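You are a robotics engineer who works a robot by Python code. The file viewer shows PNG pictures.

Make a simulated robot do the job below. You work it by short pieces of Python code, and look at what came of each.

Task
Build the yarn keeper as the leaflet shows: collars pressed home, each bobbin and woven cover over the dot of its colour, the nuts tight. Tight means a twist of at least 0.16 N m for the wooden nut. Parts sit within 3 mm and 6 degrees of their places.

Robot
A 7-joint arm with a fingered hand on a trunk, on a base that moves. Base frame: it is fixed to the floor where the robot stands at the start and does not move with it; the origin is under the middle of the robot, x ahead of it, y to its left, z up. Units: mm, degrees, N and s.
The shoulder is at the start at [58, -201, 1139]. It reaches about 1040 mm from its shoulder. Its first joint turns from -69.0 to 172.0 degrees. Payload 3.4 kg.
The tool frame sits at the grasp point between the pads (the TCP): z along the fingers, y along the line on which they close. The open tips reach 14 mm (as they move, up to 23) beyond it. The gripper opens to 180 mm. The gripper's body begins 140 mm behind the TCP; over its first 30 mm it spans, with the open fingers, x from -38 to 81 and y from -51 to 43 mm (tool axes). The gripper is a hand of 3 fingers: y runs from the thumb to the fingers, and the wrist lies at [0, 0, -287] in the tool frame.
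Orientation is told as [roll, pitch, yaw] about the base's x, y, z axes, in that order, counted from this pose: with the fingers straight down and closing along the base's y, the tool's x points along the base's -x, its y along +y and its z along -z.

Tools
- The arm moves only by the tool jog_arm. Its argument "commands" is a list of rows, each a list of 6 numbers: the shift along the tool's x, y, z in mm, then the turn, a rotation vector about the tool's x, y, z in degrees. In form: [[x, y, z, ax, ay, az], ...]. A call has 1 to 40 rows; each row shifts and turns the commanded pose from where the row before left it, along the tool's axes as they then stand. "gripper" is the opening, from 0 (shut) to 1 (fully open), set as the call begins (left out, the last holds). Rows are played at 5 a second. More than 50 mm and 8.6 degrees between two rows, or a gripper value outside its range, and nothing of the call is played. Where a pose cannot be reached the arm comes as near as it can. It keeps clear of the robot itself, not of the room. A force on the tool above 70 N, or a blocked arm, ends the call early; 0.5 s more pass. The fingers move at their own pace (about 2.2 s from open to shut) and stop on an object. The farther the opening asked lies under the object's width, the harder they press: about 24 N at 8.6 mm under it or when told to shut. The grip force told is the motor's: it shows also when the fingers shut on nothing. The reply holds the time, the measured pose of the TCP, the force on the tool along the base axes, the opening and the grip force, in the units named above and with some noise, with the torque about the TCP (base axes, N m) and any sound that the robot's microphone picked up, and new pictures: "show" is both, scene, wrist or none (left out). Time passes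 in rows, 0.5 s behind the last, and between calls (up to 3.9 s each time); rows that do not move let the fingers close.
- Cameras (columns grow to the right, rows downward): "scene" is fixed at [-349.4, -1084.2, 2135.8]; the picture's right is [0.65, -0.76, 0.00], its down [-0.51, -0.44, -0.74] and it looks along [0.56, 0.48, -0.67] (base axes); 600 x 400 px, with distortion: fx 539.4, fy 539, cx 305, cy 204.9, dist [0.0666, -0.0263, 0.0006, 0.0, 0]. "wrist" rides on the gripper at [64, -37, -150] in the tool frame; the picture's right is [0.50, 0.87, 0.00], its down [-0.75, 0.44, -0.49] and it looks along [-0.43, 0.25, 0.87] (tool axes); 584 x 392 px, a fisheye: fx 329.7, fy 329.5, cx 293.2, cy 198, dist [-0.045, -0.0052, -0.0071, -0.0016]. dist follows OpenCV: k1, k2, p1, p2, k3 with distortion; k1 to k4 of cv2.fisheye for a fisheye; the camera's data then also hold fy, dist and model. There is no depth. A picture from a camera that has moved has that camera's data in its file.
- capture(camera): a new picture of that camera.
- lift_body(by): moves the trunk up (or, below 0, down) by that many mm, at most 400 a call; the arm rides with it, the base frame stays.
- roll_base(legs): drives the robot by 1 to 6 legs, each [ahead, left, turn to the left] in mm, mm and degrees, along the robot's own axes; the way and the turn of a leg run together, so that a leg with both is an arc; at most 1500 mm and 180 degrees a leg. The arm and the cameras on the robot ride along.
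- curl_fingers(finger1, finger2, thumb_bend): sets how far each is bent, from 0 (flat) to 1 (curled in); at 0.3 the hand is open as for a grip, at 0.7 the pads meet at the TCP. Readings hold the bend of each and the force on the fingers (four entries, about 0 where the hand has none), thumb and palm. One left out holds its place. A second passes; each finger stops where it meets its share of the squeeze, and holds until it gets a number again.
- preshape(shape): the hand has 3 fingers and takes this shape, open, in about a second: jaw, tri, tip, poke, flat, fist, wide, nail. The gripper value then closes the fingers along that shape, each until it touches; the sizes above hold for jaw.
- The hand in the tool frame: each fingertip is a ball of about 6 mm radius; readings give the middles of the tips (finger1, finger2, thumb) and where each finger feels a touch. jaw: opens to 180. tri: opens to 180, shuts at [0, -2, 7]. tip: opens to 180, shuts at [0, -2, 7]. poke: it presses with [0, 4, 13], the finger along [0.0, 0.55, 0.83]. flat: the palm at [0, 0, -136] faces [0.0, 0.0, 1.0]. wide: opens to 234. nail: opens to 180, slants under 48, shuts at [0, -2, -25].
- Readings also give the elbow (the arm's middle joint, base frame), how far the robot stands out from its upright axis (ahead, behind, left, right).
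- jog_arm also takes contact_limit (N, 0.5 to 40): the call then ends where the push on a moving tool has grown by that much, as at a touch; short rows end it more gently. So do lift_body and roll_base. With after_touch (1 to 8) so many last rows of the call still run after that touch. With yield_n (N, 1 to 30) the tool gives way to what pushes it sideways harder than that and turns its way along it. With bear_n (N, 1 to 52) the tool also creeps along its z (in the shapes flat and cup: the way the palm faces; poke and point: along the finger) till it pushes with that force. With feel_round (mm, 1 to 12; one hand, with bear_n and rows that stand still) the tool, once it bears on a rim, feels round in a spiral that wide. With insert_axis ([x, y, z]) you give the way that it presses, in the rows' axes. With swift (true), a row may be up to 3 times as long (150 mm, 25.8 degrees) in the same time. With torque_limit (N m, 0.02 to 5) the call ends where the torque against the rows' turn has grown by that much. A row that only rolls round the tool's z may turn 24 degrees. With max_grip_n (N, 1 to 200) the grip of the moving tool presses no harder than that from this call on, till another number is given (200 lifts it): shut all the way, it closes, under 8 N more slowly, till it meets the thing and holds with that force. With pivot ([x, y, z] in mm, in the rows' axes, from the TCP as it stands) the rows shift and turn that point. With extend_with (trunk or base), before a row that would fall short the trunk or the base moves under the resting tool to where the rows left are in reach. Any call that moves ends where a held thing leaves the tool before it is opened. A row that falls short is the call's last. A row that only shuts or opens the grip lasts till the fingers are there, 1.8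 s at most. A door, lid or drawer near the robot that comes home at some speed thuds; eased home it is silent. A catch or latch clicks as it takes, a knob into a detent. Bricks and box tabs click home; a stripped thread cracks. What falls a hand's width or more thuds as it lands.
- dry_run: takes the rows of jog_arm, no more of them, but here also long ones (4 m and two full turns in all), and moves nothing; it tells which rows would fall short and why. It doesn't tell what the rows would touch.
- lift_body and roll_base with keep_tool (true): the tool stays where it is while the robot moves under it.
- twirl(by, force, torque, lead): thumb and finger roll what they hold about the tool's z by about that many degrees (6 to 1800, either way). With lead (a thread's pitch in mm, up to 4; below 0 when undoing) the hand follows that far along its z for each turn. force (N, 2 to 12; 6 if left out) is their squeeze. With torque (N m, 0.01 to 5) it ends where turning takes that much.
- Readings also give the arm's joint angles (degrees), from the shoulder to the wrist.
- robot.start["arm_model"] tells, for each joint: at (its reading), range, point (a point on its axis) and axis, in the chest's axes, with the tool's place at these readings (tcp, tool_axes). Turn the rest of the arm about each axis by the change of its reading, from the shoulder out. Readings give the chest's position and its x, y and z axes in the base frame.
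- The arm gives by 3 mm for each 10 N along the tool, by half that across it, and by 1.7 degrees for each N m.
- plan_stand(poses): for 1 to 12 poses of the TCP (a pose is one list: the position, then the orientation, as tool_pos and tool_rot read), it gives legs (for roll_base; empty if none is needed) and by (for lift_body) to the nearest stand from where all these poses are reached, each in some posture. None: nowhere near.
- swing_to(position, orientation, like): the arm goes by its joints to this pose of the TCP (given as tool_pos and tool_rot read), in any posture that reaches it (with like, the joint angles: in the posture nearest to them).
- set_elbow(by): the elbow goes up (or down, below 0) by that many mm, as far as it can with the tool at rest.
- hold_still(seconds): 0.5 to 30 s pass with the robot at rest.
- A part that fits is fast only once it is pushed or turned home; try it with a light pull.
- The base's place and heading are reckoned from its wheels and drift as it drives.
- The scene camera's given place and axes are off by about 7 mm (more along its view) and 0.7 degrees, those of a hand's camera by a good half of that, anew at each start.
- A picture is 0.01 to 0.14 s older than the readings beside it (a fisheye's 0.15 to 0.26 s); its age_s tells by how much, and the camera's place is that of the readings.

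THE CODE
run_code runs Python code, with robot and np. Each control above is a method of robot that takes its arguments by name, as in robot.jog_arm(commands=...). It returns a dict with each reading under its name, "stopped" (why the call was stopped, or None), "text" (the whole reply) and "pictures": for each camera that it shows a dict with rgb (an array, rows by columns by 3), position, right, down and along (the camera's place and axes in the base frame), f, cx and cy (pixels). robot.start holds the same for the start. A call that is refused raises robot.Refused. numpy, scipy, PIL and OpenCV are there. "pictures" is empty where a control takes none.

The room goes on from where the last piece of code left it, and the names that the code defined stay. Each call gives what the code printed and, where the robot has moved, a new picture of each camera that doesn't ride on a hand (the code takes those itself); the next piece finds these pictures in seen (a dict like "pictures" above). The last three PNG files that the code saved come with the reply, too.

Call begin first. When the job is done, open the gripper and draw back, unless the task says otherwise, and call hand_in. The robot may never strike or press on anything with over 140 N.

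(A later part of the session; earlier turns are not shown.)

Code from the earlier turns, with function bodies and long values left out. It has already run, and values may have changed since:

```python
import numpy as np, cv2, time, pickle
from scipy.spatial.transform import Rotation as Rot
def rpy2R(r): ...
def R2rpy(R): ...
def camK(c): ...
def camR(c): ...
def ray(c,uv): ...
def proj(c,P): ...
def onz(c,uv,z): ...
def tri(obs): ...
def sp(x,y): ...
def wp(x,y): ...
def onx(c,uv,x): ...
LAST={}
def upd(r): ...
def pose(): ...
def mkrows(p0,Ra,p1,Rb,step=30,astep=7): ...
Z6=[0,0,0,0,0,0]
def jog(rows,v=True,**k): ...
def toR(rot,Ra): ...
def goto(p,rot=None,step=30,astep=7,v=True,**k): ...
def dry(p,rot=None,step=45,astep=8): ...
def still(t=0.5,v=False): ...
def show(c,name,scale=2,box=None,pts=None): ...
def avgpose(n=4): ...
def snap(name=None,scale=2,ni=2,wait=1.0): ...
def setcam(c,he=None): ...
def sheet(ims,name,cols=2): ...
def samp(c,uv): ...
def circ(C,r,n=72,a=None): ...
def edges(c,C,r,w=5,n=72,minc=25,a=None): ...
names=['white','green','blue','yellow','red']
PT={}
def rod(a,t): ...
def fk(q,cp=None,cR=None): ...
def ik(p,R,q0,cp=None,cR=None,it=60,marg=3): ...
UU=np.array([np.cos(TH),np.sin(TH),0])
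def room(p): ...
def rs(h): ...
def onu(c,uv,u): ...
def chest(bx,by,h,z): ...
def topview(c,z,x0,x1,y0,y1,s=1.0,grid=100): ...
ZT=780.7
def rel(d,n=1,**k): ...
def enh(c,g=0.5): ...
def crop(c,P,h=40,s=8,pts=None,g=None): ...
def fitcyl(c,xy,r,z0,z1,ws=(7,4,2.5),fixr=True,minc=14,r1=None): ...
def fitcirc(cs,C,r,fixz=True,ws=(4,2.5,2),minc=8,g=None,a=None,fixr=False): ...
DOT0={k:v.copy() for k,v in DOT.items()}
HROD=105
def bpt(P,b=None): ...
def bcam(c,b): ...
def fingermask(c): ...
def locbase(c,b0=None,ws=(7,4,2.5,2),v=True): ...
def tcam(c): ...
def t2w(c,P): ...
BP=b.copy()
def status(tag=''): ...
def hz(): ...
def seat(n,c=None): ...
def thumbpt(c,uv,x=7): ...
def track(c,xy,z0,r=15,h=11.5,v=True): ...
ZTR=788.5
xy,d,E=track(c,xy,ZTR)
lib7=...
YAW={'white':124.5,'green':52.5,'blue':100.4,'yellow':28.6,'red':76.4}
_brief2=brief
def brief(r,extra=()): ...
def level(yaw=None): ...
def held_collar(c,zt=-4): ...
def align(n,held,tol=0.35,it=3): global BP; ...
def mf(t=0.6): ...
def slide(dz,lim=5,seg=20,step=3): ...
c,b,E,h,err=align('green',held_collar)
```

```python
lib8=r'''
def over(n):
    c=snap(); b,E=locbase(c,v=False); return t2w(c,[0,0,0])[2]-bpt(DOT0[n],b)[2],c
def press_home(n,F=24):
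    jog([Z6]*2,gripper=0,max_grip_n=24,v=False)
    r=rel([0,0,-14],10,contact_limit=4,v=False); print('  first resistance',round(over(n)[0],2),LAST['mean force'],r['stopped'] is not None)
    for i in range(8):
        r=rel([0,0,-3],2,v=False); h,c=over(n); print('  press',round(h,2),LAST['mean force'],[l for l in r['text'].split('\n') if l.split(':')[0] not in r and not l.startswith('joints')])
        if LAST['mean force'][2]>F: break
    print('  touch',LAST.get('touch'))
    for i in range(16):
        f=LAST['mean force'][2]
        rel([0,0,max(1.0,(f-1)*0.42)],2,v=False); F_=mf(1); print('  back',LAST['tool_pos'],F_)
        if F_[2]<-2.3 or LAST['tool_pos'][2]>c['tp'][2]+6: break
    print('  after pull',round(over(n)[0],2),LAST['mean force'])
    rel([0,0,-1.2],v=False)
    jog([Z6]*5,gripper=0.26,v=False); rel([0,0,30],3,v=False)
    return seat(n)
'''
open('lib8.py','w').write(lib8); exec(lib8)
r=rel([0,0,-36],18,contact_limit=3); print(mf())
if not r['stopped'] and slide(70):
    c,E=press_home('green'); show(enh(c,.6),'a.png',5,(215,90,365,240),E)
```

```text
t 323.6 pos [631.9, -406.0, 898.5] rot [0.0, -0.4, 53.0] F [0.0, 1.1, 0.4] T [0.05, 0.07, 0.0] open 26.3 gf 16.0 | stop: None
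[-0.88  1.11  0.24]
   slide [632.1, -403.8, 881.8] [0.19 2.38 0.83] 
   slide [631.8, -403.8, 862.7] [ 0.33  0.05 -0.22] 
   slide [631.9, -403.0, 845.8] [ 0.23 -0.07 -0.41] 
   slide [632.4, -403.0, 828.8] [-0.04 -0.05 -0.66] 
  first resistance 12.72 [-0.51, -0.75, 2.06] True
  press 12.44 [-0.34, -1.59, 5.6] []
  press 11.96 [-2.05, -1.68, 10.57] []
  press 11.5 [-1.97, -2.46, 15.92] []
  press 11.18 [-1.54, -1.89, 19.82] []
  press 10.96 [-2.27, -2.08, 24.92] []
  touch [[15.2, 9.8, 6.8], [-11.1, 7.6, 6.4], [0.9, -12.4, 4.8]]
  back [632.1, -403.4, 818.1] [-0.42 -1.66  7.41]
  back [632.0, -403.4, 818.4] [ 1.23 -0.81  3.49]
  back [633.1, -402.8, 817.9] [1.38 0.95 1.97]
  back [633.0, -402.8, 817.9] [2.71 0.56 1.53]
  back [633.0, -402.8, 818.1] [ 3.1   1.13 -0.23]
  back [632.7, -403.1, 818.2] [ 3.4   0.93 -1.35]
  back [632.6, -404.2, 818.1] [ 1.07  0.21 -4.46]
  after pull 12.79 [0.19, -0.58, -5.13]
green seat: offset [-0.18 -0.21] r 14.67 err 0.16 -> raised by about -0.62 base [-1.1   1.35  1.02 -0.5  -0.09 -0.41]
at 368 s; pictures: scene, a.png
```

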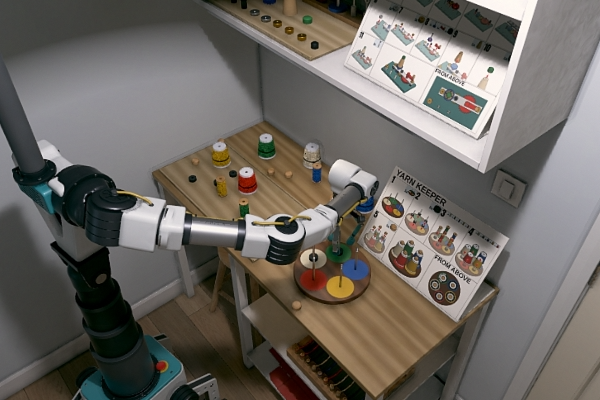

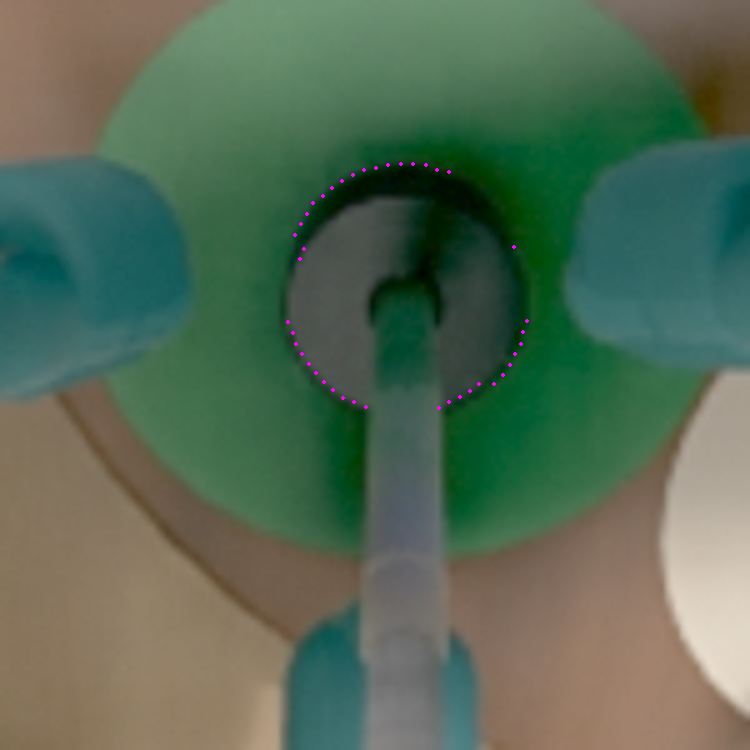

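```python
rel([0,0,115],5)
T={'green rod':[630,-404,985],'red rod':[490,-415,820],'red hi':[490,-415,985],'yel rod':[524,-495,985],'blue rod':[610,-488,820]}
for n in ('col3','col4','col5','nut2','nut4','bluebob','whitebob','yelbob','redcov','yelcov'): T[n]=PT[n]
for st in [(75,75,0,1220),(100,90,0,1230),(110,60,0,1250)]:
    cp,cR=chest(*st); print(st)
    for n,p in T.items():
        q,e=ik(np.array(p),rpy2R([0,0,st[2]+70]),[70,40,-80,80,-100,85,60],cp,cR)
        pts=fk(q,cp,cR)[2]
        print('  ',n,round(e),q.round(),room(pts[3]).round())
```

```text
t 369.3 pos [632.9, -403.8, 964.6] rot [0.1, -0.4, 52.7] F [-0.4, 0.1, 0.0] T [0.02, 0.02, -0.01] open 48.3 gf 0.1 | stop: None
(75, 75, 0, 1220)
   green rod 0 [ 86.  68. -72.  74. -95. 100.  25.] [ 351. -423. 1212.]
   red rod 0 [ 65.  87. -78.  97. -93.  74.  30.] [ 233. -479. 1205.]
   red hi 0 [ 81.  89. -70.  99. -89.  97.  30.] [ 223. -482. 1226.]
   yel rod 0 [ 81.  86. -70.  82. -92.  98.  16.] [ 244. -476. 1222.]
   blue rod 0 [ 70.  71. -76.  64. -93.  80.  13.] [ 327. -435. 1169.]
   col3 0 [  77.    5.  -81.   55. -107.   86.   69.] [ 497.  -56. 1117.]
   col4 0 [  75.   10.  -83.   73. -108.   88.   82.] [ 497.  -90. 1105.]
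   col5 0 [  74.   -1.  -84.   69. -110.   89.   89.] [ 485.  -17. 1101.]
   nut2 3 [  81.   -2.  -71.    5. -110.   80.   27.] [ 495.   -7. 1153.]
   nut4 0 [  77.  -19.  -82.   34. -109.   85.   72.] [ 446.   93. 1128.]
   bluebob 23 [  89.    2.  -18.    5. -161.   79.   16.] [ 512.  -57. 1226.]
   whitebob 0 [  82.   35.  -77.   41. -100.   87.   25.] [ 481. -255. 1164.]
   yelbob 0 [  79.   20.  -80.   87. -104.   94.   86.] [ 502. -153. 1133.]
   redcov 0 [  80.   20.  -79.   72. -103.   92.   70.] [ 505. -156. 1145.]
   yelcov 0 [  84.  -14.  -79.   28. -105.   88.   61.] [ 470.   67. 1170.]
(100, 90, 0, 1230)
   green rod 0 [ 84.  72. -72.  77. -94.  99.  25.] [ 348. -420. 1220.]
   red rod 0 [ 63.  90. -79.  98. -92.  71.  28.] [ 234. -466. 1224.]
   red hi 0 [ 78.  93. -71. 101. -88.  95.  28.] [ 216. -470. 1242.]
   yel rod 0 [ 79.  90. -70.  84. -90.  96.  14.] [ 240. -464. 1236.]
   blue rod 0 [ 68.  74. -76.  66. -92.  78.  12.] [ 328. -428. 1182.]
   col3 0 [  75.    9.  -82.   62. -107.   86.   72.] [ 518.  -65. 1118.]
   col4 0 [  73.   13.  -83.   79. -109.   88.   85.] [ 515.  -94. 1108.]
   col5 0 [  73.    2.  -85.   76. -110.   89.   93.] [ 506.  -19. 1101.]
   nut2 0 [  78.    9.  -79.   26. -104.   81.   37.] [ 524.  -61. 1142.]
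   nut4 0 [  75.  -13.  -83.   45. -110.   85.   78.] [ 480.   80. 1124.]
   bluebob 8 [  84.    6.  -49.    5. -130.   84.   18.] [ 532.  -49. 1195.]
   whitebob 0 [  79.   40.  -77.   48. -100.   86.   27.] [ 486. -268. 1168.]
   yelbob 0 [  77.   23.  -81.   92. -104.   93.   88.] [ 518. -155. 1137.]
   redcov 0 [  79.   24.  -80.   78. -103.   91.   73.] [ 520. -162. 1149.]
   yelcov 0 [  82.   -7.  -80.   42. -105.   89.   68.] [ 505.   45. 1165.]
(110, 60, 0, 1250)
   green rod 0 [ 81.  72. -73.  83. -94.  96.  30.] [ 358. -449. 1235.]
   red rod 0 [ 61.  89. -81. 102. -95.  69.  33.] [ 252. -493. 1238.]
   red hi 0 [ 76.  93. -72. 106. -88.  92.  33.] [ 227. -498. 1261.]
   yel rod 0 [ 77.  91. -72.  90. -89.  93.  19.] [ 245. -495. 1256.]
   blue rod 0 [ 65.  74. -77.  71. -92.  75.  17.] [ 337. -458. 1198.]
   col3 0 [  73.    5.  -83.   59. -109.   84.   73.] [ 523.  -66. 1129.]
   col4 0 [  71.    9.  -85.   75. -110.   86.   86.] [ 522.  -95. 1117.]
   col5 0 [  71.   -2.  -86.   71. -112.   87.   93.] [ 507.  -18. 1112.]
   nut2 0 [  76.    5.  -79.   24. -105.   79.   39.] [ 531.  -68. 1152.]
   nut4 0 [  73.  -19.  -83.   37. -111.   83.   76.] [ 469.   85. 1139.]
   bluebob 6 [  83.    4.  -60.    5. -120.   82.   20.] [ 539.  -61. 1203.]
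   whitebob 0 [  77.   40.  -78.   52. -100.   85.   31.] [ 497. -293. 1177.]
   yelbob 0 [  75.   19.  -82.   90. -106.   92.   90.] [ 530. -157. 1146.]
   redcov 0 [  77.   20.  -81.   76. -105.   90.   75.] [ 532. -168. 1158.]
   yelcov 0 [  80.  -13.  -80.   35. -106.   87.   67.] [ 501.   48. 1178.]
at 369 s; pictures: scene
```

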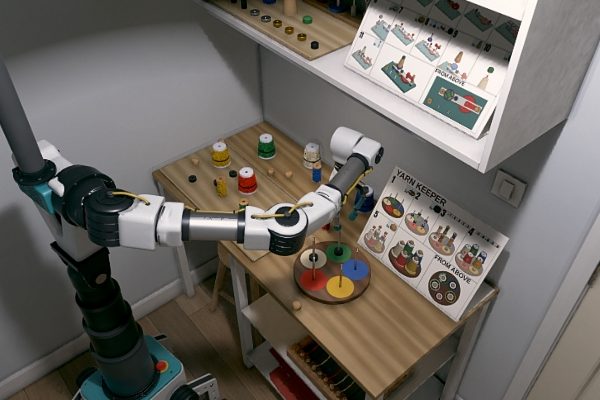

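```python
st=(130,90,-10,1235); cp,cR=chest(*st)
for n,p in T.items():
    q,e=ik(np.array(p),rpy2R([0,0,st[2]+70]),[70,40,-80,80,-100,85,60],cp,cR)
    print('  ',n,round(e),q.round(),room(fk(q,cp,cR)[2][3]).round())
goto([520,-200,990],[0,0,60])
r=upd(robot.roll_base(legs=[[130,90,0],[0,0,-10]],keep_tool=True)); brief(r,('robot x, y, heading','joint angles','elbow'))
r=upd(robot.lift_body(by=-50,keep_tool=True)); brief(r,('chest position','joint angles','elbow'))
```

```text
green rod 0 [ 85.  61. -74.  77. -95.  99.  35.] [ 349. -420. 1220.]
   red rod 0 [ 66.  80. -78.  97. -96.  76.  38.] [ 226. -468. 1198.]
   red hi 0 [ 80.  82. -71. 100. -90.  97.  38.] [ 218. -472. 1230.]
   yel rod 0 [ 82.  78. -72.  84. -93.  97.  25.] [ 242. -466. 1228.]
   blue rod 0 [ 71.  63. -77.  65. -96.  80.  22.] [ 326. -427. 1170.]
   col3 0 [  74.   -1.  -83.   60. -109.   86.   81.] [ 510.  -62. 1117.]
   col4 0 [  72.    3.  -85.   77. -111.   89.   93.] [ 506.  -93. 1103.]
   col5 0 [  71.   -8.  -86.   74. -113.   90.  101.] [ 496.  -18. 1096.]
   nut2 0 [  78.   -4.  -79.   21. -106.   81.   44.] [ 517.  -46. 1146.]
   nut4 14 [  73.  -20.  -85.   49. -111.   85.   89.] [ 479.   59. 1120.]
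   bluebob 12 [  84.   -5.  -20.    5. -161.   83.   26.] [ 527.  -57. 1206.]
   whitebob 0 [  80.   29.  -78.   46. -101.   87.   36.] [ 484. -262. 1168.]
   yelbob 0 [  76.   12.  -82.   91. -106.   94.   97.] [ 511. -154. 1132.]
   redcov 0 [  78.   13.  -81.   76. -105.   92.   82.] [ 513. -160. 1146.]
   yelcov 0 [  81.  -19.  -81.   38. -107.   89.   76.] [ 496.   51. 1167.]
t 371.6 pos [519.1, -200.0, 990.2] rot [0.1, 0.3, 60.1] F [0.1, 0.3, 0.1] T [-0.01, 0.0, -0.01] open 48.3 gf 0.0 | stop: None ('joint angles', [79.5, 49.1, -75.3, 96.6, -97.0, 97.1, 76.0])
t 376.9 pos [518.4, -201.8, 990.0] rot [0.1, 0.3, 59.8] F [0.1, 0.4, 0.0] T [0.0, 0.02, -0.01] open 48.3 gf 0.1 | stop: None ('robot x, y, heading', [130.4, 89.5, -10.2]) ('joint angles', [77.3, 58.9, -74.5, 113.1, -95.2, 96.6, 73.0]) ('elbow', [281.0, -460.1, 1244.1])
t 378.6 pos [518.6, -201.7, 989.9] rot [0.1, 0.2, 59.8] F [-0.5, 0.2, -0.1] T [-0.01, -0.01, 0.03] open 48.3 gf 0.1 | stop: None ('chest position', [142.7, 79.5, 1240.3]) ('joint angles', [81.9, 58.7, -71.0, 114.0, -91.0, 101.8, 74.4]) ('elbow', [290.8, -463.4, 1210.7])
at 379 s; pictures: scene
```

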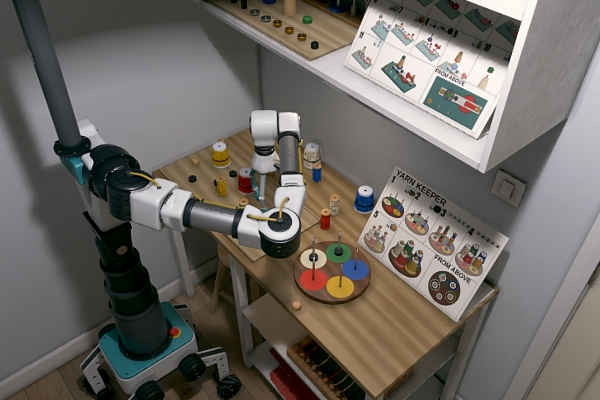

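```python
goto([600,150,950],[0,0,60]); ca=snap('a.png'); print(ca['id'],LAST['elbow'])
goto([620,230,930],[0,0,20]); cb_=snap('b.png'); print(cb_['id'],LAST['elbow'])
```

```text
t 381.7 pos [598.0, 150.9, 949.9] rot [0.1, 0.4, 59.9] F [0.5, -0.3, 0.6] T [-0.01, -0.01, 0.04] open 48.3 gf 0.1 | stop: None ('joint angles', [83.6, 5.4, -79.3, 85.8, -99.4, 99.6, 98.9])
68 [498.1, -187.2, 1184.2]
t 385.1 pos [620.0, 230.5, 929.5] rot [-0.1, -0.2, 20.4] F [-0.7, -0.2, -0.5] T [0.0, 0.03, 0.02] open 48.3 gf 0.1 | stop: None ('joint angles', [82.0, -6.5, -79.2, 71.9, -104.0, 97.9, 136.0])
69 [503.8, -106.9, 1180.1]
at 386 s; pictures: scene, a.png, b.png
```

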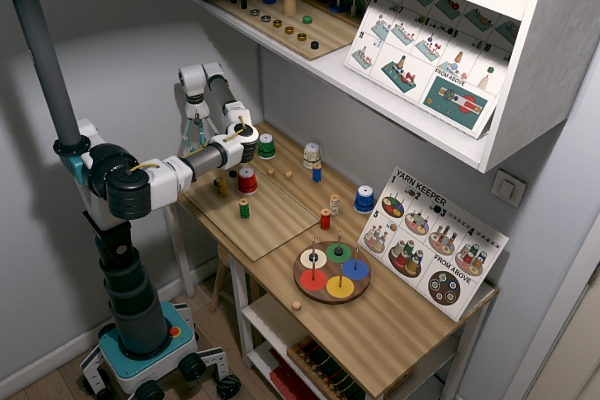

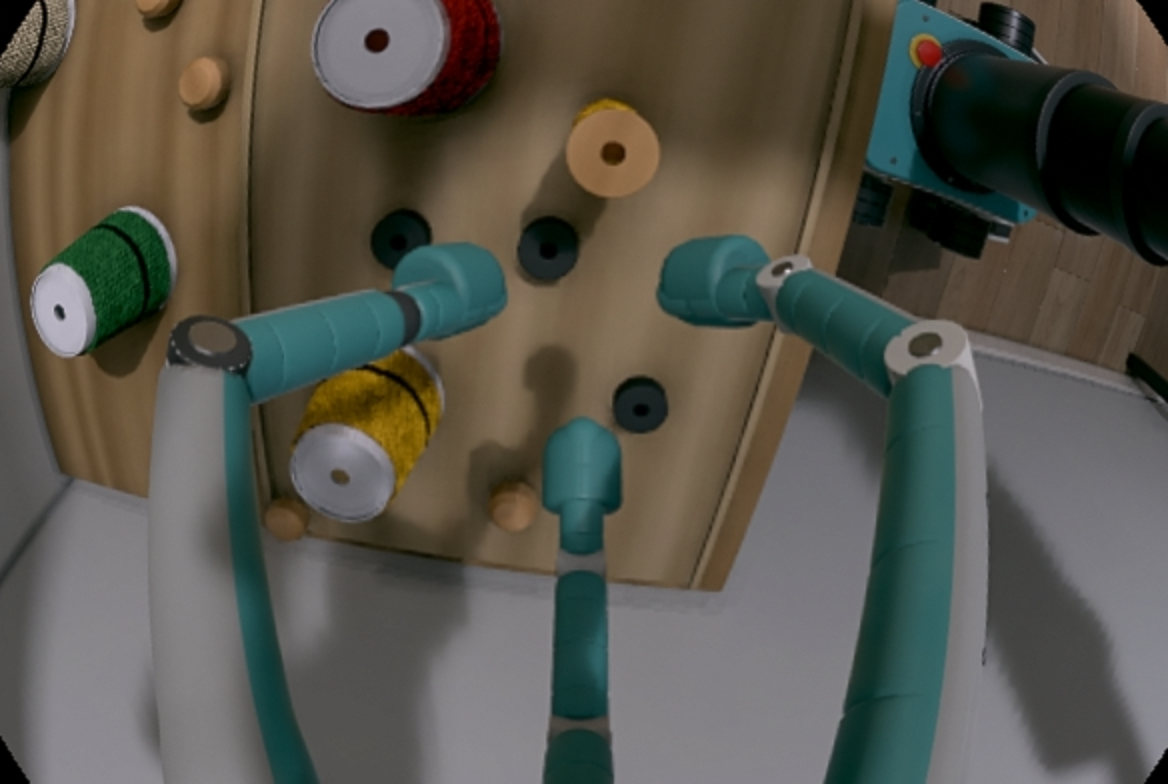

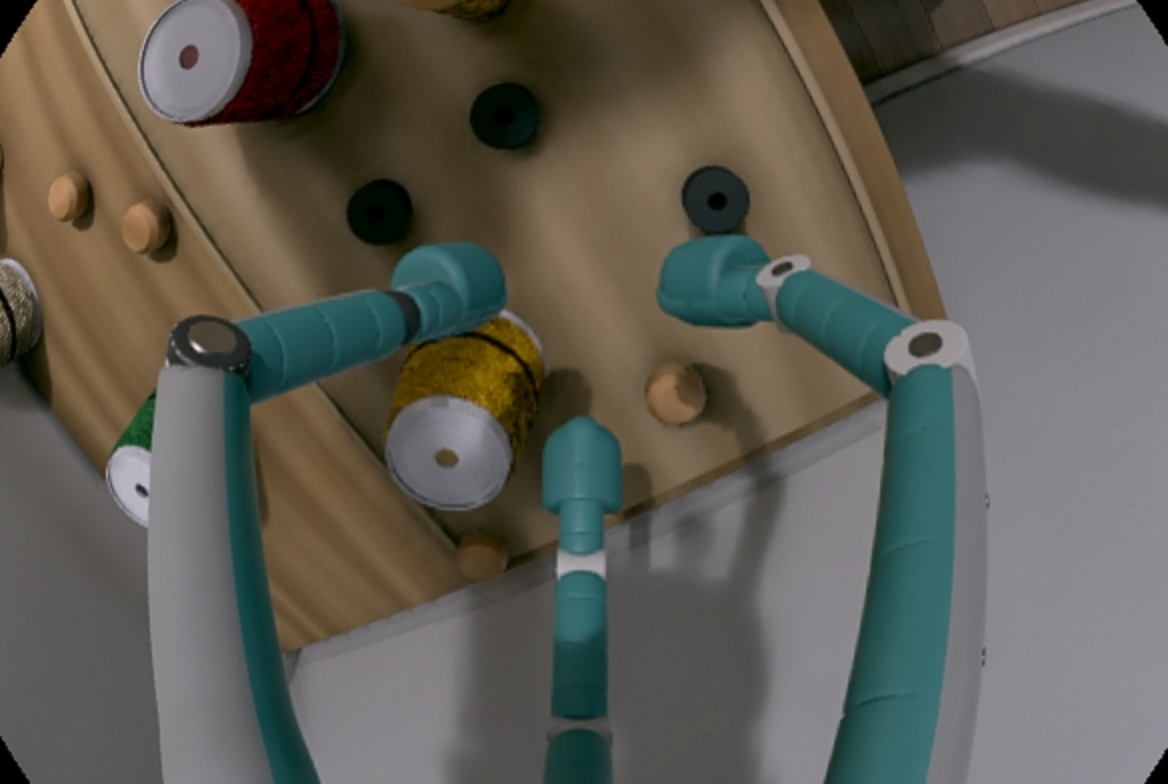

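```python
for n,a,b_ in [('col3',(399,243),(376,215)),('col4',(549,251),(504,117)),('col5',(640,409),(717,201)),('redcov',(377,40),(189,56)),('yelcov',(341,477),(446,458)),('greencov',(60,312),(141,489)),('nut4',(513,510),(676,397)),('nut5',(285,522),(481,558)),('nut3',(200,84),(143,228))]:
    P,e=tri([(ca,wp(*a)),(cb_,wp(*b_))]); print(n,P,e,P-PT[n]); PT[n]=P
print(onz(ca,wp(613,152),863),PT['yelbob']); PT['yelbob']=onz(ca,wp(613,152),863)
for u in [(72,479),(300,546),(722,591)]: print(room(onz(ca,wp(*u),ZT)))
for u in [(286,654),(600,538),(880,409)]: print(room(onz(cb_,wp(*u),ZT)))
lib9=r'''
def handpts(p,yaw,o,R=None):
    R=rpy2R([0,0,yaw]) if R is None else R
    r2=np.interp(o,[25,47,80,180],[63,66,70,75]); r3=np.interp(o,[25,47,80,180],[35,44,55,83])
    ch=np.array([[o/2+6,-7,7],[o/2+7,2,9],[o/2+10,18,9],[r3,38,8],[r2,77,10],[48,119,10],[37,136,10]])
    s=np.linspace(0,len(ch)-1,31); ch=np.stack([np.interp(s,np.arange(len(ch)),ch[:,k]) for k in range(3)],1)
    out=[]
    for a in np.radians([30,150,270]):
        out.append(np.c_[np.c_[ch[:,0]*np.cos(a),ch[:,0]*np.sin(a),-ch[:,1]]@R.T+p,ch[:,2]])
    body=np.array([[64,-37,-155,22],[0,0,-165,48],[0,0,-210,50],[0,0,-287,60]],float)
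    out.append(np.c_[body[:,:3]@R.T+p,body[:,3]])
    return np.vstack(out)
def clearance(H,obs):
    best=(1e9,None)
    for n,(x,y,r,zt) in obs.items():
        dr=np.hypot(H[:,0]-x,H[:,1]-y)-r; dz=H[:,2]-zt
        d=(np.where(dz>0,np.hypot(np.maximum(dr,0),dz),dr)-H[:,3]).min()
        if d<best[0]: best=(d,n)
    return best
GONE=set(['col1','col2'])
def obstacles(skip):
    o={}
    for n,P in PT.items():
        if n in GONE or n==skip: continue
        if n.endswith('bob'): o[n]=(P[0],P[1],17,866)
        if n.endswith('cov'): o[n]=(P[0],P[1],27,872); o[n+'_']=(P[0],P[1],35,825)
        if n.startswith('col'): o[n]=(P[0],P[1],15,801)
        if n.startswith('nut'): o[n]=(P[0],P[1],15,806)
    for n in names:
        P=bpt(DOT0[n]); o['rod'+n]=(P[0],P[1],4,911)
    return o
def yaws(n,z,o,rng=range(0,121,10)):
    print(n,[(y,round(clearance(handpts(np.r_[PT[n][:2],z],y,o),obstacles(n))[0]),clearance(handpts(np.r_[PT[n][:2],z],y,o),obstacles(n))[1]) for y in rng])
'''
open('lib9.py','w').write(lib9); exec(lib9)
for n in ('col3','col4','col5'): yaws(n,803,44)
```

```text
col3 [689.64 160.96 802.51] [0.61, 0.65] [-0.02 -0.09  6.28]
col4 [616.11 167.66 800.85] [0.71, 0.78] [1.32 0.91 3.85]
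col5 [568.56 257.18 796.94] [0.07, 0.08] [-0.49  0.68 -0.06]
redcov [671.78  63.13 872.24] [0.64, 0.62] [-4.57 -3.76  9.43]
yelcov [712.16 251.34 872.13] [0.87, 1.04] [-5.11 -6.77  8.32]
greencov [874.37 161.23 865.35] [0.16, 0.16] [-8.09 -9.62  9.48]
nut4 [641.39 322.98 803.66] [0.49, 0.59] [-2.16 -3.53  5.66]
nut5 [795.21 340.13 804.3 ] [0.26, 0.3] [-11.55 -11.6    9.3 ]
nut3 [798.43  63.29 797.62] [0.17, 0.17] [0.86 1.99 5.32]
[587.53 110.4  863.  ] [589.24 112.62 861.32]
[972.28 489.04 780.7 ]
[739.88 498.24 780.7 ]
[433.22 487.37 780.7 ]
[979.31 486.44 780.7 ]
[676.79 492.85 780.7 ]
[489.96 496.9  780.7 ]
col3 [(0, 3, 'redcov'), (10, 9, 'redcov'), (20, 9, 'yelcov'), (30, 1, 'yelcov'), (40, -4, 'yelcov'), (50, -4, 'yelcov'), (60, 0, 'yelcov'), (70, 8, 'yelcov'), (80, 18, 'yelcov'), (90, 8, 'redcov'), (100, 2, 'redcov'), (110, 1, 'redcov'), (120, 3, 'redcov')]
col4 [(0, 2, 'yelbob'), (10, 12, 'yelbob'), (20, 18, 'redcov'), (30, 17, 'redcov'), (40, 20, 'redcov'), (50, 19, 'yelbob'), (60, 9, 'yelbob'), (70, -1, 'yelbob'), (80, -10, 'yelbob'), (90, -18, 'yelbob'), (100, -16, 'yelbob'), (110, -7, 'yelbob'), (120, 2, 'yelbob')]
col5 [(0, 45, 'nut4'), (10, 44, 'nut4'), (20, 44, 'nut4'), (30, 46, 'nut4'), (40, 49, 'nut4'), (50, 51, 'col4'), (60, 54, 'col4'), (70, 47, 'yelcov'), (80, 43, 'yelcov'), (90, 42, 'yelcov'), (100, 44, 'yelcov'), (110, 47, 'nut4'), (120, 45, 'nut4')]
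at 386 s; pictures: none, as the robot has not moved
```

```python
lib10=r'''
def must(ok,msg):
    if not ok: raise RuntimeError(msg)
def arrive(p,rot=None,**k):
    r=goto(p,rot,v=False,**k); 
    must(not r['stopped'] and 'out of reach' not in r['text'] and np.linalg.norm(pose()[0]-p)<6,'did not arrive: '+r['text']); return r
def pick_collar(n,yaw,z0):
    P=PT[n]
    arrive([P[0],P[1],940],[0,0,yaw],gripper=0.235); level(yaw)
    r=goto([P[0],P[1],885],None,v=False); r=rel([0,0,-45],9,contact_limit=3,v=False); must(not r['stopped'],'touched on the way down')
    c=snap(); xy,d,E=track(c,P[:2],z0); show(enh(c,.6),'a.png',4,(200,70,380,240),E); must(np.linalg.norm(d)<6 and len(E)>30,'collar not there')
    r=rel(np.r_[d,z0+28-c['tp'][2]],6,contact_limit=3,v=False); must(not r['stopped'],'touched on the way down')
    c=snap(); xy,d,E=track(c,xy,z0); show(enh(c,.6),'a.png',4,(200,70,380,240),E); must(np.linalg.norm(d)<4 and len(E)>30,'collar not there')
    rel(np.r_[d,0],v=False)
    r=rel([0,0,-18],14,contact_limit=2.5); c=snap(); xy,d,E=track(c,xy,z0); print(LAST.get('touch'))
    show(enh(c,.6),'a.png',4,(200,70,380,240),E); must(abs(c['tp'][2]-z0-14)<2.5 and np.linalg.norm(d)<4,'not at the floor')
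    rel(np.r_[d,1.5],v=False)
    jog([Z6]*9,gripper=0,max_grip_n=16); print(LAST.get('touch')); must(22<LAST['opening']<31,'grip')
    rel([0,0,30],5,v=False); rel([0,0,125],5,v=False); c=snap(); h,E=held_collar(c); show(enh(c,.6),'b.png',4,(200,70,380,240),E); GONE.add(n)
def to_rod(n,dz,held,yaw=None,hi=160):
    P=bpt(DOT0[n]); yaw=YAW[n] if yaw is None else yaw
    arrive(P+[0,0,hi],[0,0,yaw]); level(yaw)
    c=snap(); b,E=locbase(c,ws=(10,7,4,2.5,2)); global BP; BP=b.copy(); BP[3:5]=0
    if np.linalg.norm(b[3:5])>0.25: jog([np.r_[0,0,0,c['tR'].T@np.r_[0.8*b[3:5],0]]],v=False)
    h,_=held(c); d=bpt(DOT0[n]+[0,0,HROD],b)-t2w(c,h)
    must(np.linalg.norm(d[:2])<15,'far off')
    rel(np.r_[d[:2],bpt(DOT0[n],b)[2]+HROD+dz-t2w(c,[0,0,0])[2]],3,v=False)
    c,b,E,h,err=align(n,held); show(enh(c,.6),'a.png',4,(160,40,420,260),E); return h,err
'''
open('lib10.py','w').write(lib10); exec(lib10)
pick_collar('col5',60,ZTR)
```

```text
part [568.37 255.68] err 0.15 n 55 off [-1.5  0.1]
part [567.37 256.58] err 0.13 n 55 off [-0.51 -0.35]
t 399.8 pos [567.4, 257.3, 803.3] rot [0.1, -0.2, 59.6] F [0.6, -0.5, 0.2] T [0.02, -0.03, -0.02] open 42.6 gf 0.0 | stop: stopped in row 14: the force on the tool changed by as much as was asked; the commanded pose now lies on the row's line, as far along as the tool got
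part [568.04 257.46] err 0.12 n 56 off [0.07 0.31]
[[25.7, 13.8, 13.9], None, None]
t 404.3 pos [567.3, 256.3, 803.5] rot [0.2, -0.1, 59.7] F [0.4, 0.5, 0.5] T [0.0, 0.0, 0.0] open 25.7 gf 11.2 | stop: None
[[12.8, 8.5, 7.4], [-13.1, 6.2, 5.2], [-0.3, -12.8, 7.0]]
  held: hole [0.8  1.34] 0.16 rim [ 0.86  1.35 14.95] 0.14
at 408 s; pictures: scene, a.png, b.png
```

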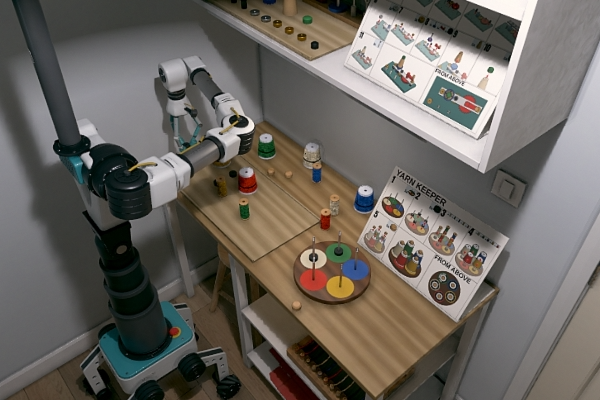

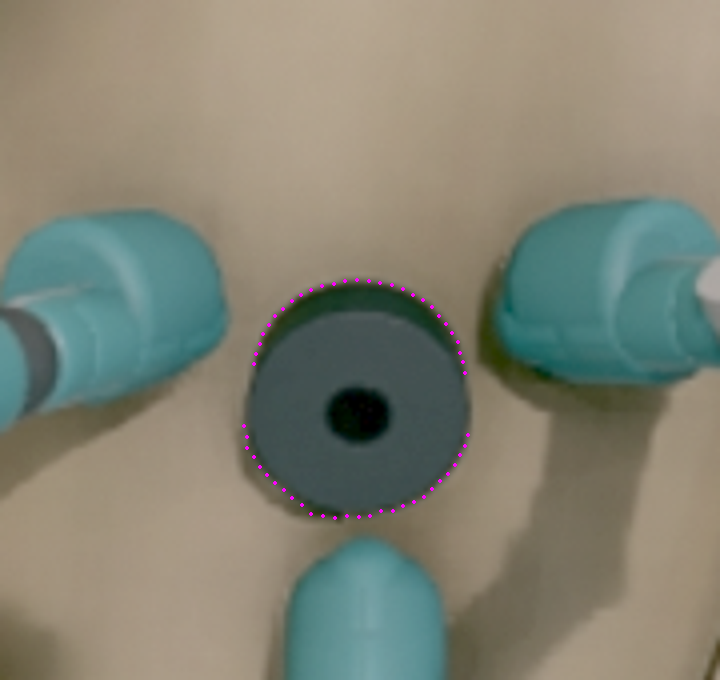

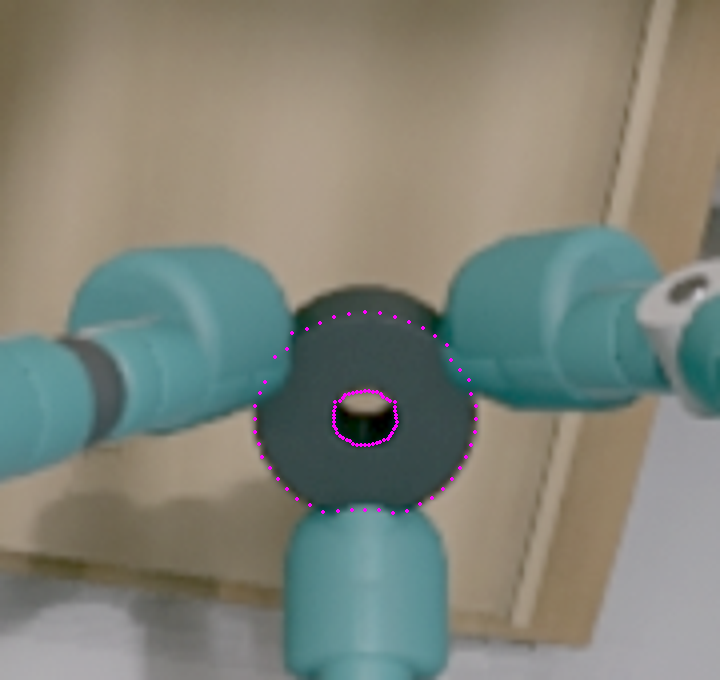

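```python
arrive([620,-150,965],[0,0,80])
h,err=to_rod('blue',23,held_collar); print(LAST['joint angles'],LAST['elbow'])
```

```text
base [-1.54 -2.92 -0.03 -0.31 -0.27 -0.41] inl 266 / 294 med 0.15
  held: hole [1.23 0.93] 0.17 rim [ 1.01  0.73 14.97] 0.13
base [-0.5  -1.82  0.1  -0.21 -0.12 -0.36] inl 255 / 270 med 0.14
  held: hole [1.34 1.2 ] 0.16 rim [ 1.18  0.85 14.99] 0.12
  rod tip - part [  0.11   0.42 -18.74] TCP over tip 22.7
  held: hole [1.32 1.15] 0.15 rim [ 1.22  0.87 15.01] 0.14
  rod tip - part [ -0.05   0.43 -18.64] TCP over tip 22.6
  held: hole [1.39 1.16] 0.15 rim [ 1.19  0.86 15.  ] 0.12
  rod tip - part [ -0.34  -0.66 -19.26] TCP over tip 23.3
[80.2, 65.4, -73.6, 70.3, -96.9, 93.1, -16.3] [254.7, -477.6, 1210.4]
at 423 s; pictures: scene, a.png
```

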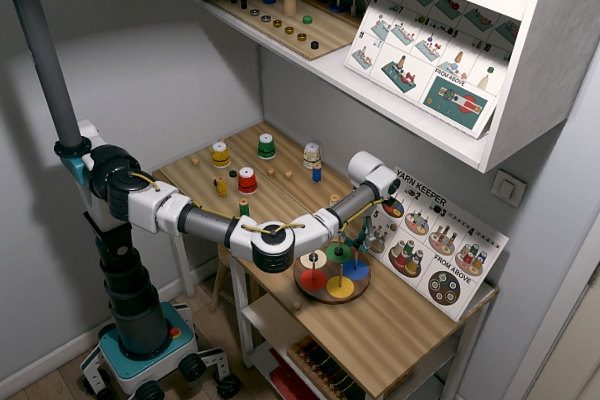

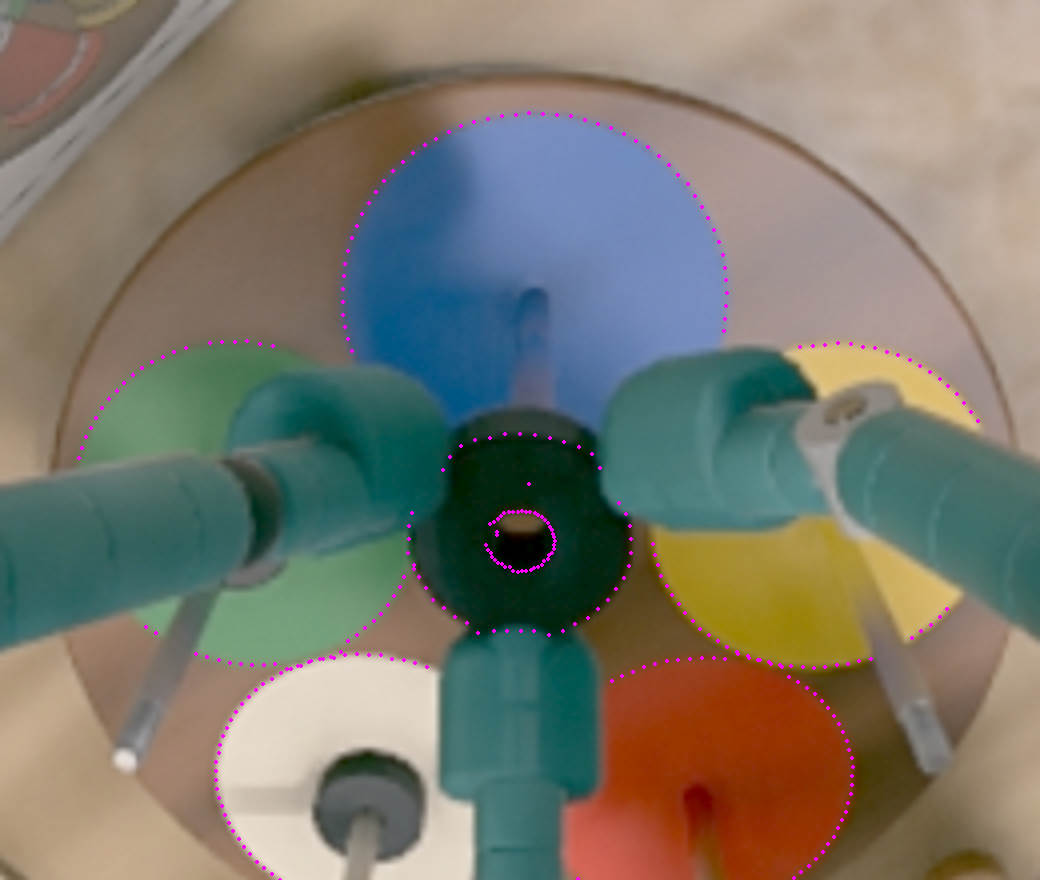

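```python
lib8=lib8.replace("F_[2]<-2.3","F_[2]<-1.8"); exec(lib8)
def put_collar(n):
    r=rel([0,0,-36],18,contact_limit=3); print(mf()); must(not r['stopped'],'caught on the tip')
    must(slide(70),'caught on the rod')
    c,E=press_home(n); show(enh(c,.6),'a.png',5,(215,90,365,240),E)
    rel([0,0,115],5,v=False)
put_collar('blue')
```

```text
t 427.1 pos [609.1, -490.9, 906.5] rot [-0.2, 0.0, 100.1] F [-1.4, 0.2, 1.4] T [0.03, -0.02, 0.04] open 26.1 gf 16.3 | stop: stopped in row 16: the force on the tool changed by as much as was asked; the commanded pose now lies on the row's line, as far along as the tool got
[-1.75  0.85  2.07]
Traceback (most recent call last):
  File "code50", line 8, in <module>
    put_collar('blue')
    ~~~~~~~~~~^^^^^^^^
  File "code50", line 4, in put_collar
    r=rel([0,0,-36],18,contact_limit=3); print(mf()); must(not r['stopped'],'caught on the tip')
                                                      ~~~~^^^^^^^^^^^^^^^^^^^^^^^^^^^^^^^^^^^^^^
RuntimeError: caught on the tip
at 428 s; pictures: scene
```

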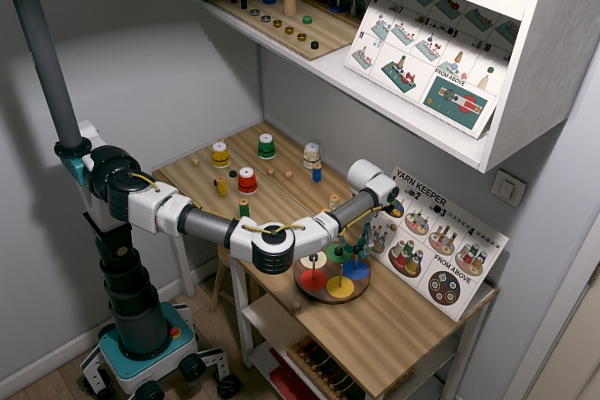

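```python
lib7b=r'''
def slide_to(zt,lim=4,seg=18,step=3,tries=5):
    """down along the rod to TCP height zt, giving way to side forces; False if it stays caught"""
    k=0
    while pose()[0][2]>zt+1.5:
        dz=min(seg,pose()[0][2]-zt)
        r=rel([0,0,-dz],int(np.ceil(dz/step)),contact_limit=lim,v=False); F=mf()
        print('   slide',LAST['tool_pos'],F,'STOP' if r['stopped'] else '')
        if r['stopped']:
            k+=1
            if k>=tries or np.linalg.norm(F[:2])<0.5: return False
        if np.linalg.norm(F[:2])>0.8: rel(np.r_[np.clip(F[:2]*0.3,-.8,.8),0.5 if r['stopped'] else 0],v=False)
    return True
'''
open('lib7b.py','w').write(lib7b); exec(lib7b)
rel([-0.6,0.3,0.5],v=False); print(mf())
must(slide_to(828),'caught')
c,E=press_home('blue'); show(enh(c,.6),'a.png',5,(215,90,365,240),E)
rel([0,0,115],5,v=False)
```

```text
[0.04 0.07 0.1 ]
   slide [608.1, -490.4, 889.7] [-0.61  1.47  0.49] 
   slide [608.2, -490.6, 872.0] [-1.22  1.21  0.43] 
   slide [607.5, -489.7, 853.0] [-0.56 -0.26  0.12] 
   slide [608.4, -489.9, 834.4] [-0.86  0.42  0.21] 
   slide [608.1, -490.3, 827.9] [-0.36  0.04 -0.11] 
  first resistance 12.95 [-1.9, 1.34, 2.59] True
  press 12.58 [-2.89, 0.38, 6.7] []
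  press 12.29 [-4.03, 0.24, 10.69] []
  press 11.75 [-3.6, 0.74, 16.17] []
  press 11.45 [-2.51, 0.94, 22.01] []
  press 11.42 [-2.3, 0.31, 25.53] []
  touch [[12.9, 7.6, 6.0], [-12.3, 7.7, 6.8], [-0.1, -15.0, 5.8]]
  back [609.4, -490.0, 816.7] [-0.18  0.83  7.94]
  back [609.5, -490.1, 817.1] [-0.76  1.39  3.71]
  back [608.0, -490.9, 818.4] [2.33 0.72 1.87]
  back [608.1, -490.8, 818.5] [ 2.09 -0.28 -0.19]
  back [608.1, -490.7, 818.5] [ 2.24 -0.31 -0.16]
  back [608.1, -490.8, 818.8] [ 1.42 -0.05 -3.  ]
  after pull 13.16 [1.07, 0.07, -3.27]
blue seat: offset [-0.08  0.3 ] r 14.81 err 0.08 -> raised by about 0.75 base [-2.23 -2.62  0.43 -0.26 -0.12 -0.34]
at 470 s; pictures: scene, a.png
```

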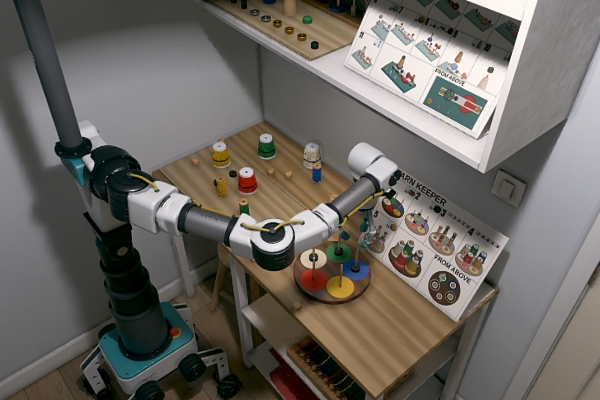

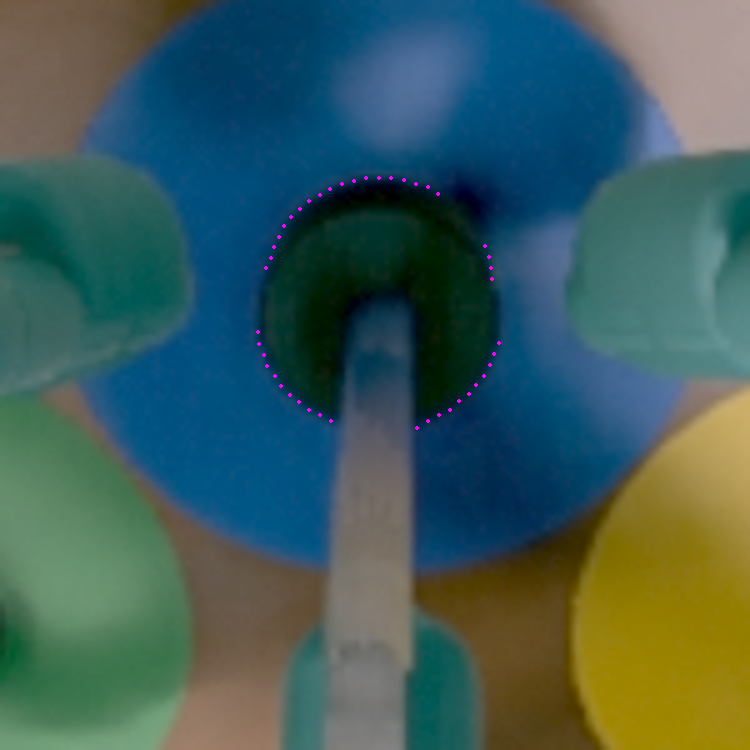

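```python
arrive([620,-150,965],[0,0,70])
pick_collar('col4',36,ZTR)
```

```text
part [616.01 167.98] err 0.1 n 56 off [-0.39  0.89]
part [615.72 168.52] err 0.1 n 55 off [0.55 0.65]
t 488.4 pos [616.4, 168.4, 801.5] rot [-0.4, 0.1, 36.0] F [0.6, -1.1, 0.5] T [0.03, -0.02, 0.0] open 42.9 gf 0.1 | stop: stopped in row 14: the force on the tool changed by as much as was asked; the commanded pose now lies on the row's line, as far along as the tool got
part [616.69 169.01] err 0.11 n 51 off [-0.57  0.44]
[None, [-23.2, 15.1, 14.5], None]
t 492.7 pos [615.7, 168.0, 804.5] rot [-0.4, 0.1, 36.0] F [0.2, -0.1, 0.6] T [0.03, -0.03, -0.01] open 27.3 gf 16.1 | stop: None
[[13.6, 7.5, 6.2], [-10.7, 7.0, 7.0], [0.5, -14.6, 6.0]]
  held: hole [0.56 0.41] 0.19 rim [ 0.65  0.56 14.96] 0.1
at 497 s; pictures: scene, a.png, b.png
```

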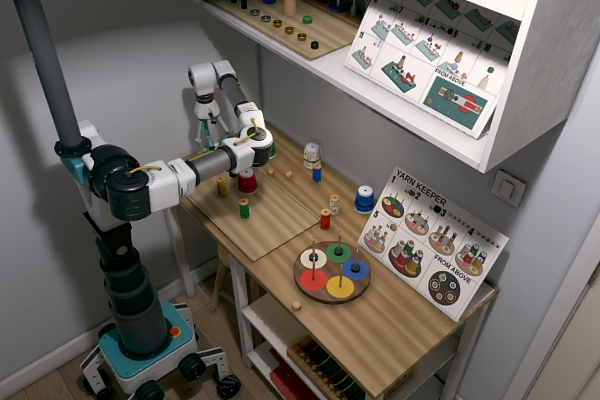

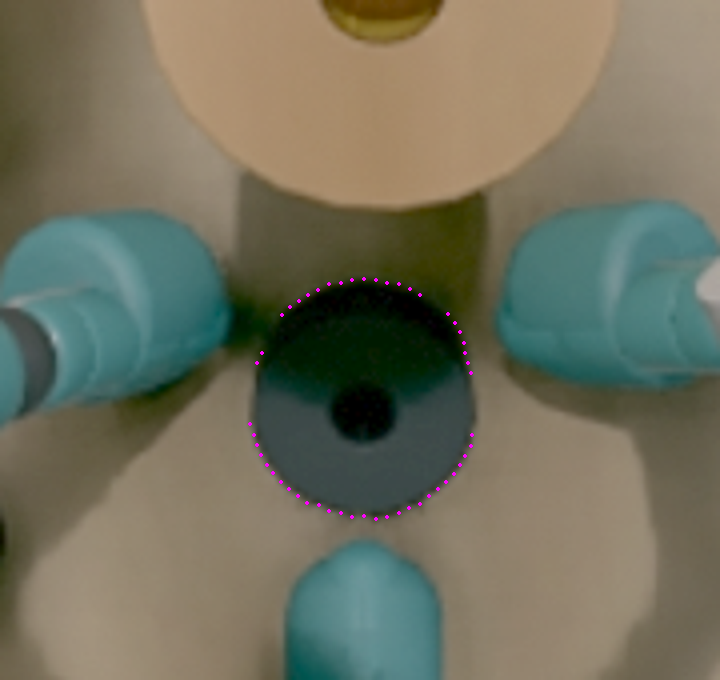

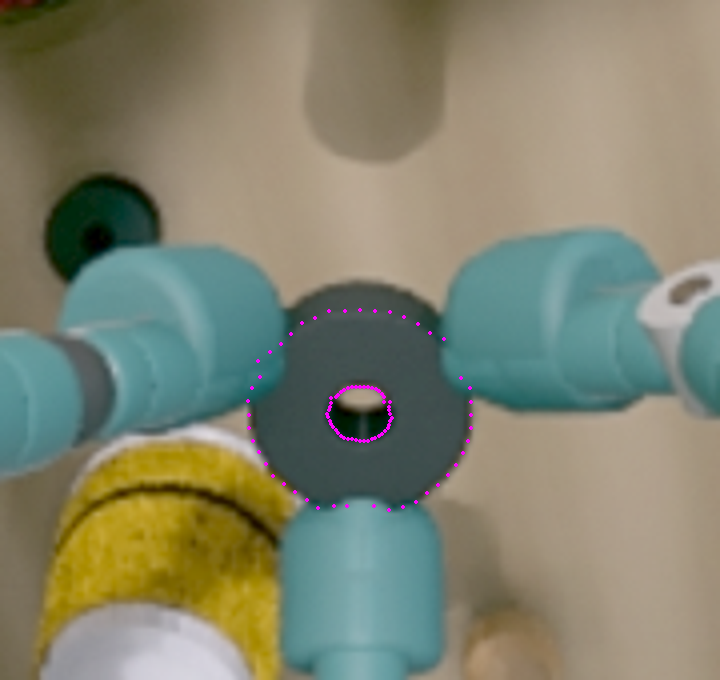

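```python
def put_collar(n):
    must(slide_to(828),'caught')
    c,E=press_home(n); show(enh(c,.6),'b.png',5,(215,90,365,240),E)
    rel([0,0,115],5,v=False)
arrive([620,-150,965],[0,0,36])
h,err=to_rod('yellow',23,held_collar); print(LAST['joint angles'],LAST['elbow']); must(err<1,'not aligned')
put_collar('yellow')
```

```text
base [-1.29 -1.43 -0.16 -0.36 -0.14 -0.33] inl 264 / 289 med 0.12
  held: hole [ 0.99 -1.2 ] 0.23 rim [ 0.8  -1.46 14.91] 0.12
base [-0.53 -2.    0.12 -0.36 -0.1  -0.34] inl 257 / 272 med 0.11
  held: hole [ 1.01 -1.13] 0.19 rim [ 0.87 -1.34 14.95] 0.18
  rod tip - part [  0.75  -0.32 -19.16] TCP over tip 23.2
  held: hole [ 1.05 -1.2 ] 0.19 rim [ 0.84 -1.3  14.95] 0.19
  rod tip - part [ -0.36  -0.34 -19.59] TCP over tip 23.6
  held: hole [ 1.1  -1.01] 0.18 rim [ 0.94 -1.27 14.97] 0.14
  rod tip - part [ -0.55   0.1  -19.87] TCP over tip 23.9
[74.0, 78.8, -69.1, 86.1, -94.4, 92.4, 57.7] [161.3, -500.0, 1212.9]
   slide [520.4, -495.1, 916.0] [0.64 0.08 0.16] 
   slide [519.2, -494.9, 907.5] [0.31 1.55 0.91] STOP
   slide [518.7, -494.6, 907.3] [0.71 0.32 1.3 ] STOP
   slide [518.7, -494.5, 907.2] [0.77 0.3  2.61] STOP
   slide [520.2, -496.1, 906.7] [0.24 0.88 2.25] STOP
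   slide [520.5, -495.0, 889.1] [0.83 0.69 0.55] 
   slide [520.9, -494.3, 869.6] [0.73 0.17 0.5 ] 
   slide [520.7, -494.7, 851.6] [ 0.35  0.31 -0.2 ] 
   slide [519.4, -494.9, 835.4] [0.07 0.46 0.13] 
   slide [521.5, -494.5, 827.2] [0.02 1.15 0.21] 
  first resistance 13.07 [1.7, -1.0, 1.74] True
  press 12.61 [1.22, -1.38, 7.1] []
  press 12.24 [0.5, -1.5, 11.06] []
  press 11.66 [-0.58, -1.43, 17.08] []
  press 11.32 [1.09, -2.89, 21.66] []
  press 11.05 [-0.09, -2.05, 26.64] []
  touch [[12.8, 5.7, 6.8], [-11.6, 6.4, 7.5], [0.0, -15.1, 4.4]]
  back [523.3, -494.4, 817.6] [ 1.65 -2.42  8.1 ]
  back [523.2, -494.5, 818.0] [ 2.1  -1.59  2.47]
  back [521.4, -494.8, 817.7] [ 2.33 -1.35  1.91]
  back [521.3, -494.8, 817.8] [ 2.34 -1.31  0.22]
  back [521.1, -494.7, 818.1] [ 2.16 -1.01 -1.96]
  after pull 12.92 [1.27, -0.55, -2.74]
yellow seat: offset [0.2  0.15] r 14.86 err 0.08 -> raised by about 0.64 base [-1.13 -1.72 -1.15 -0.37 -0.01 -0.54]
at 561 s; pictures: scene, a.png, b.png
```

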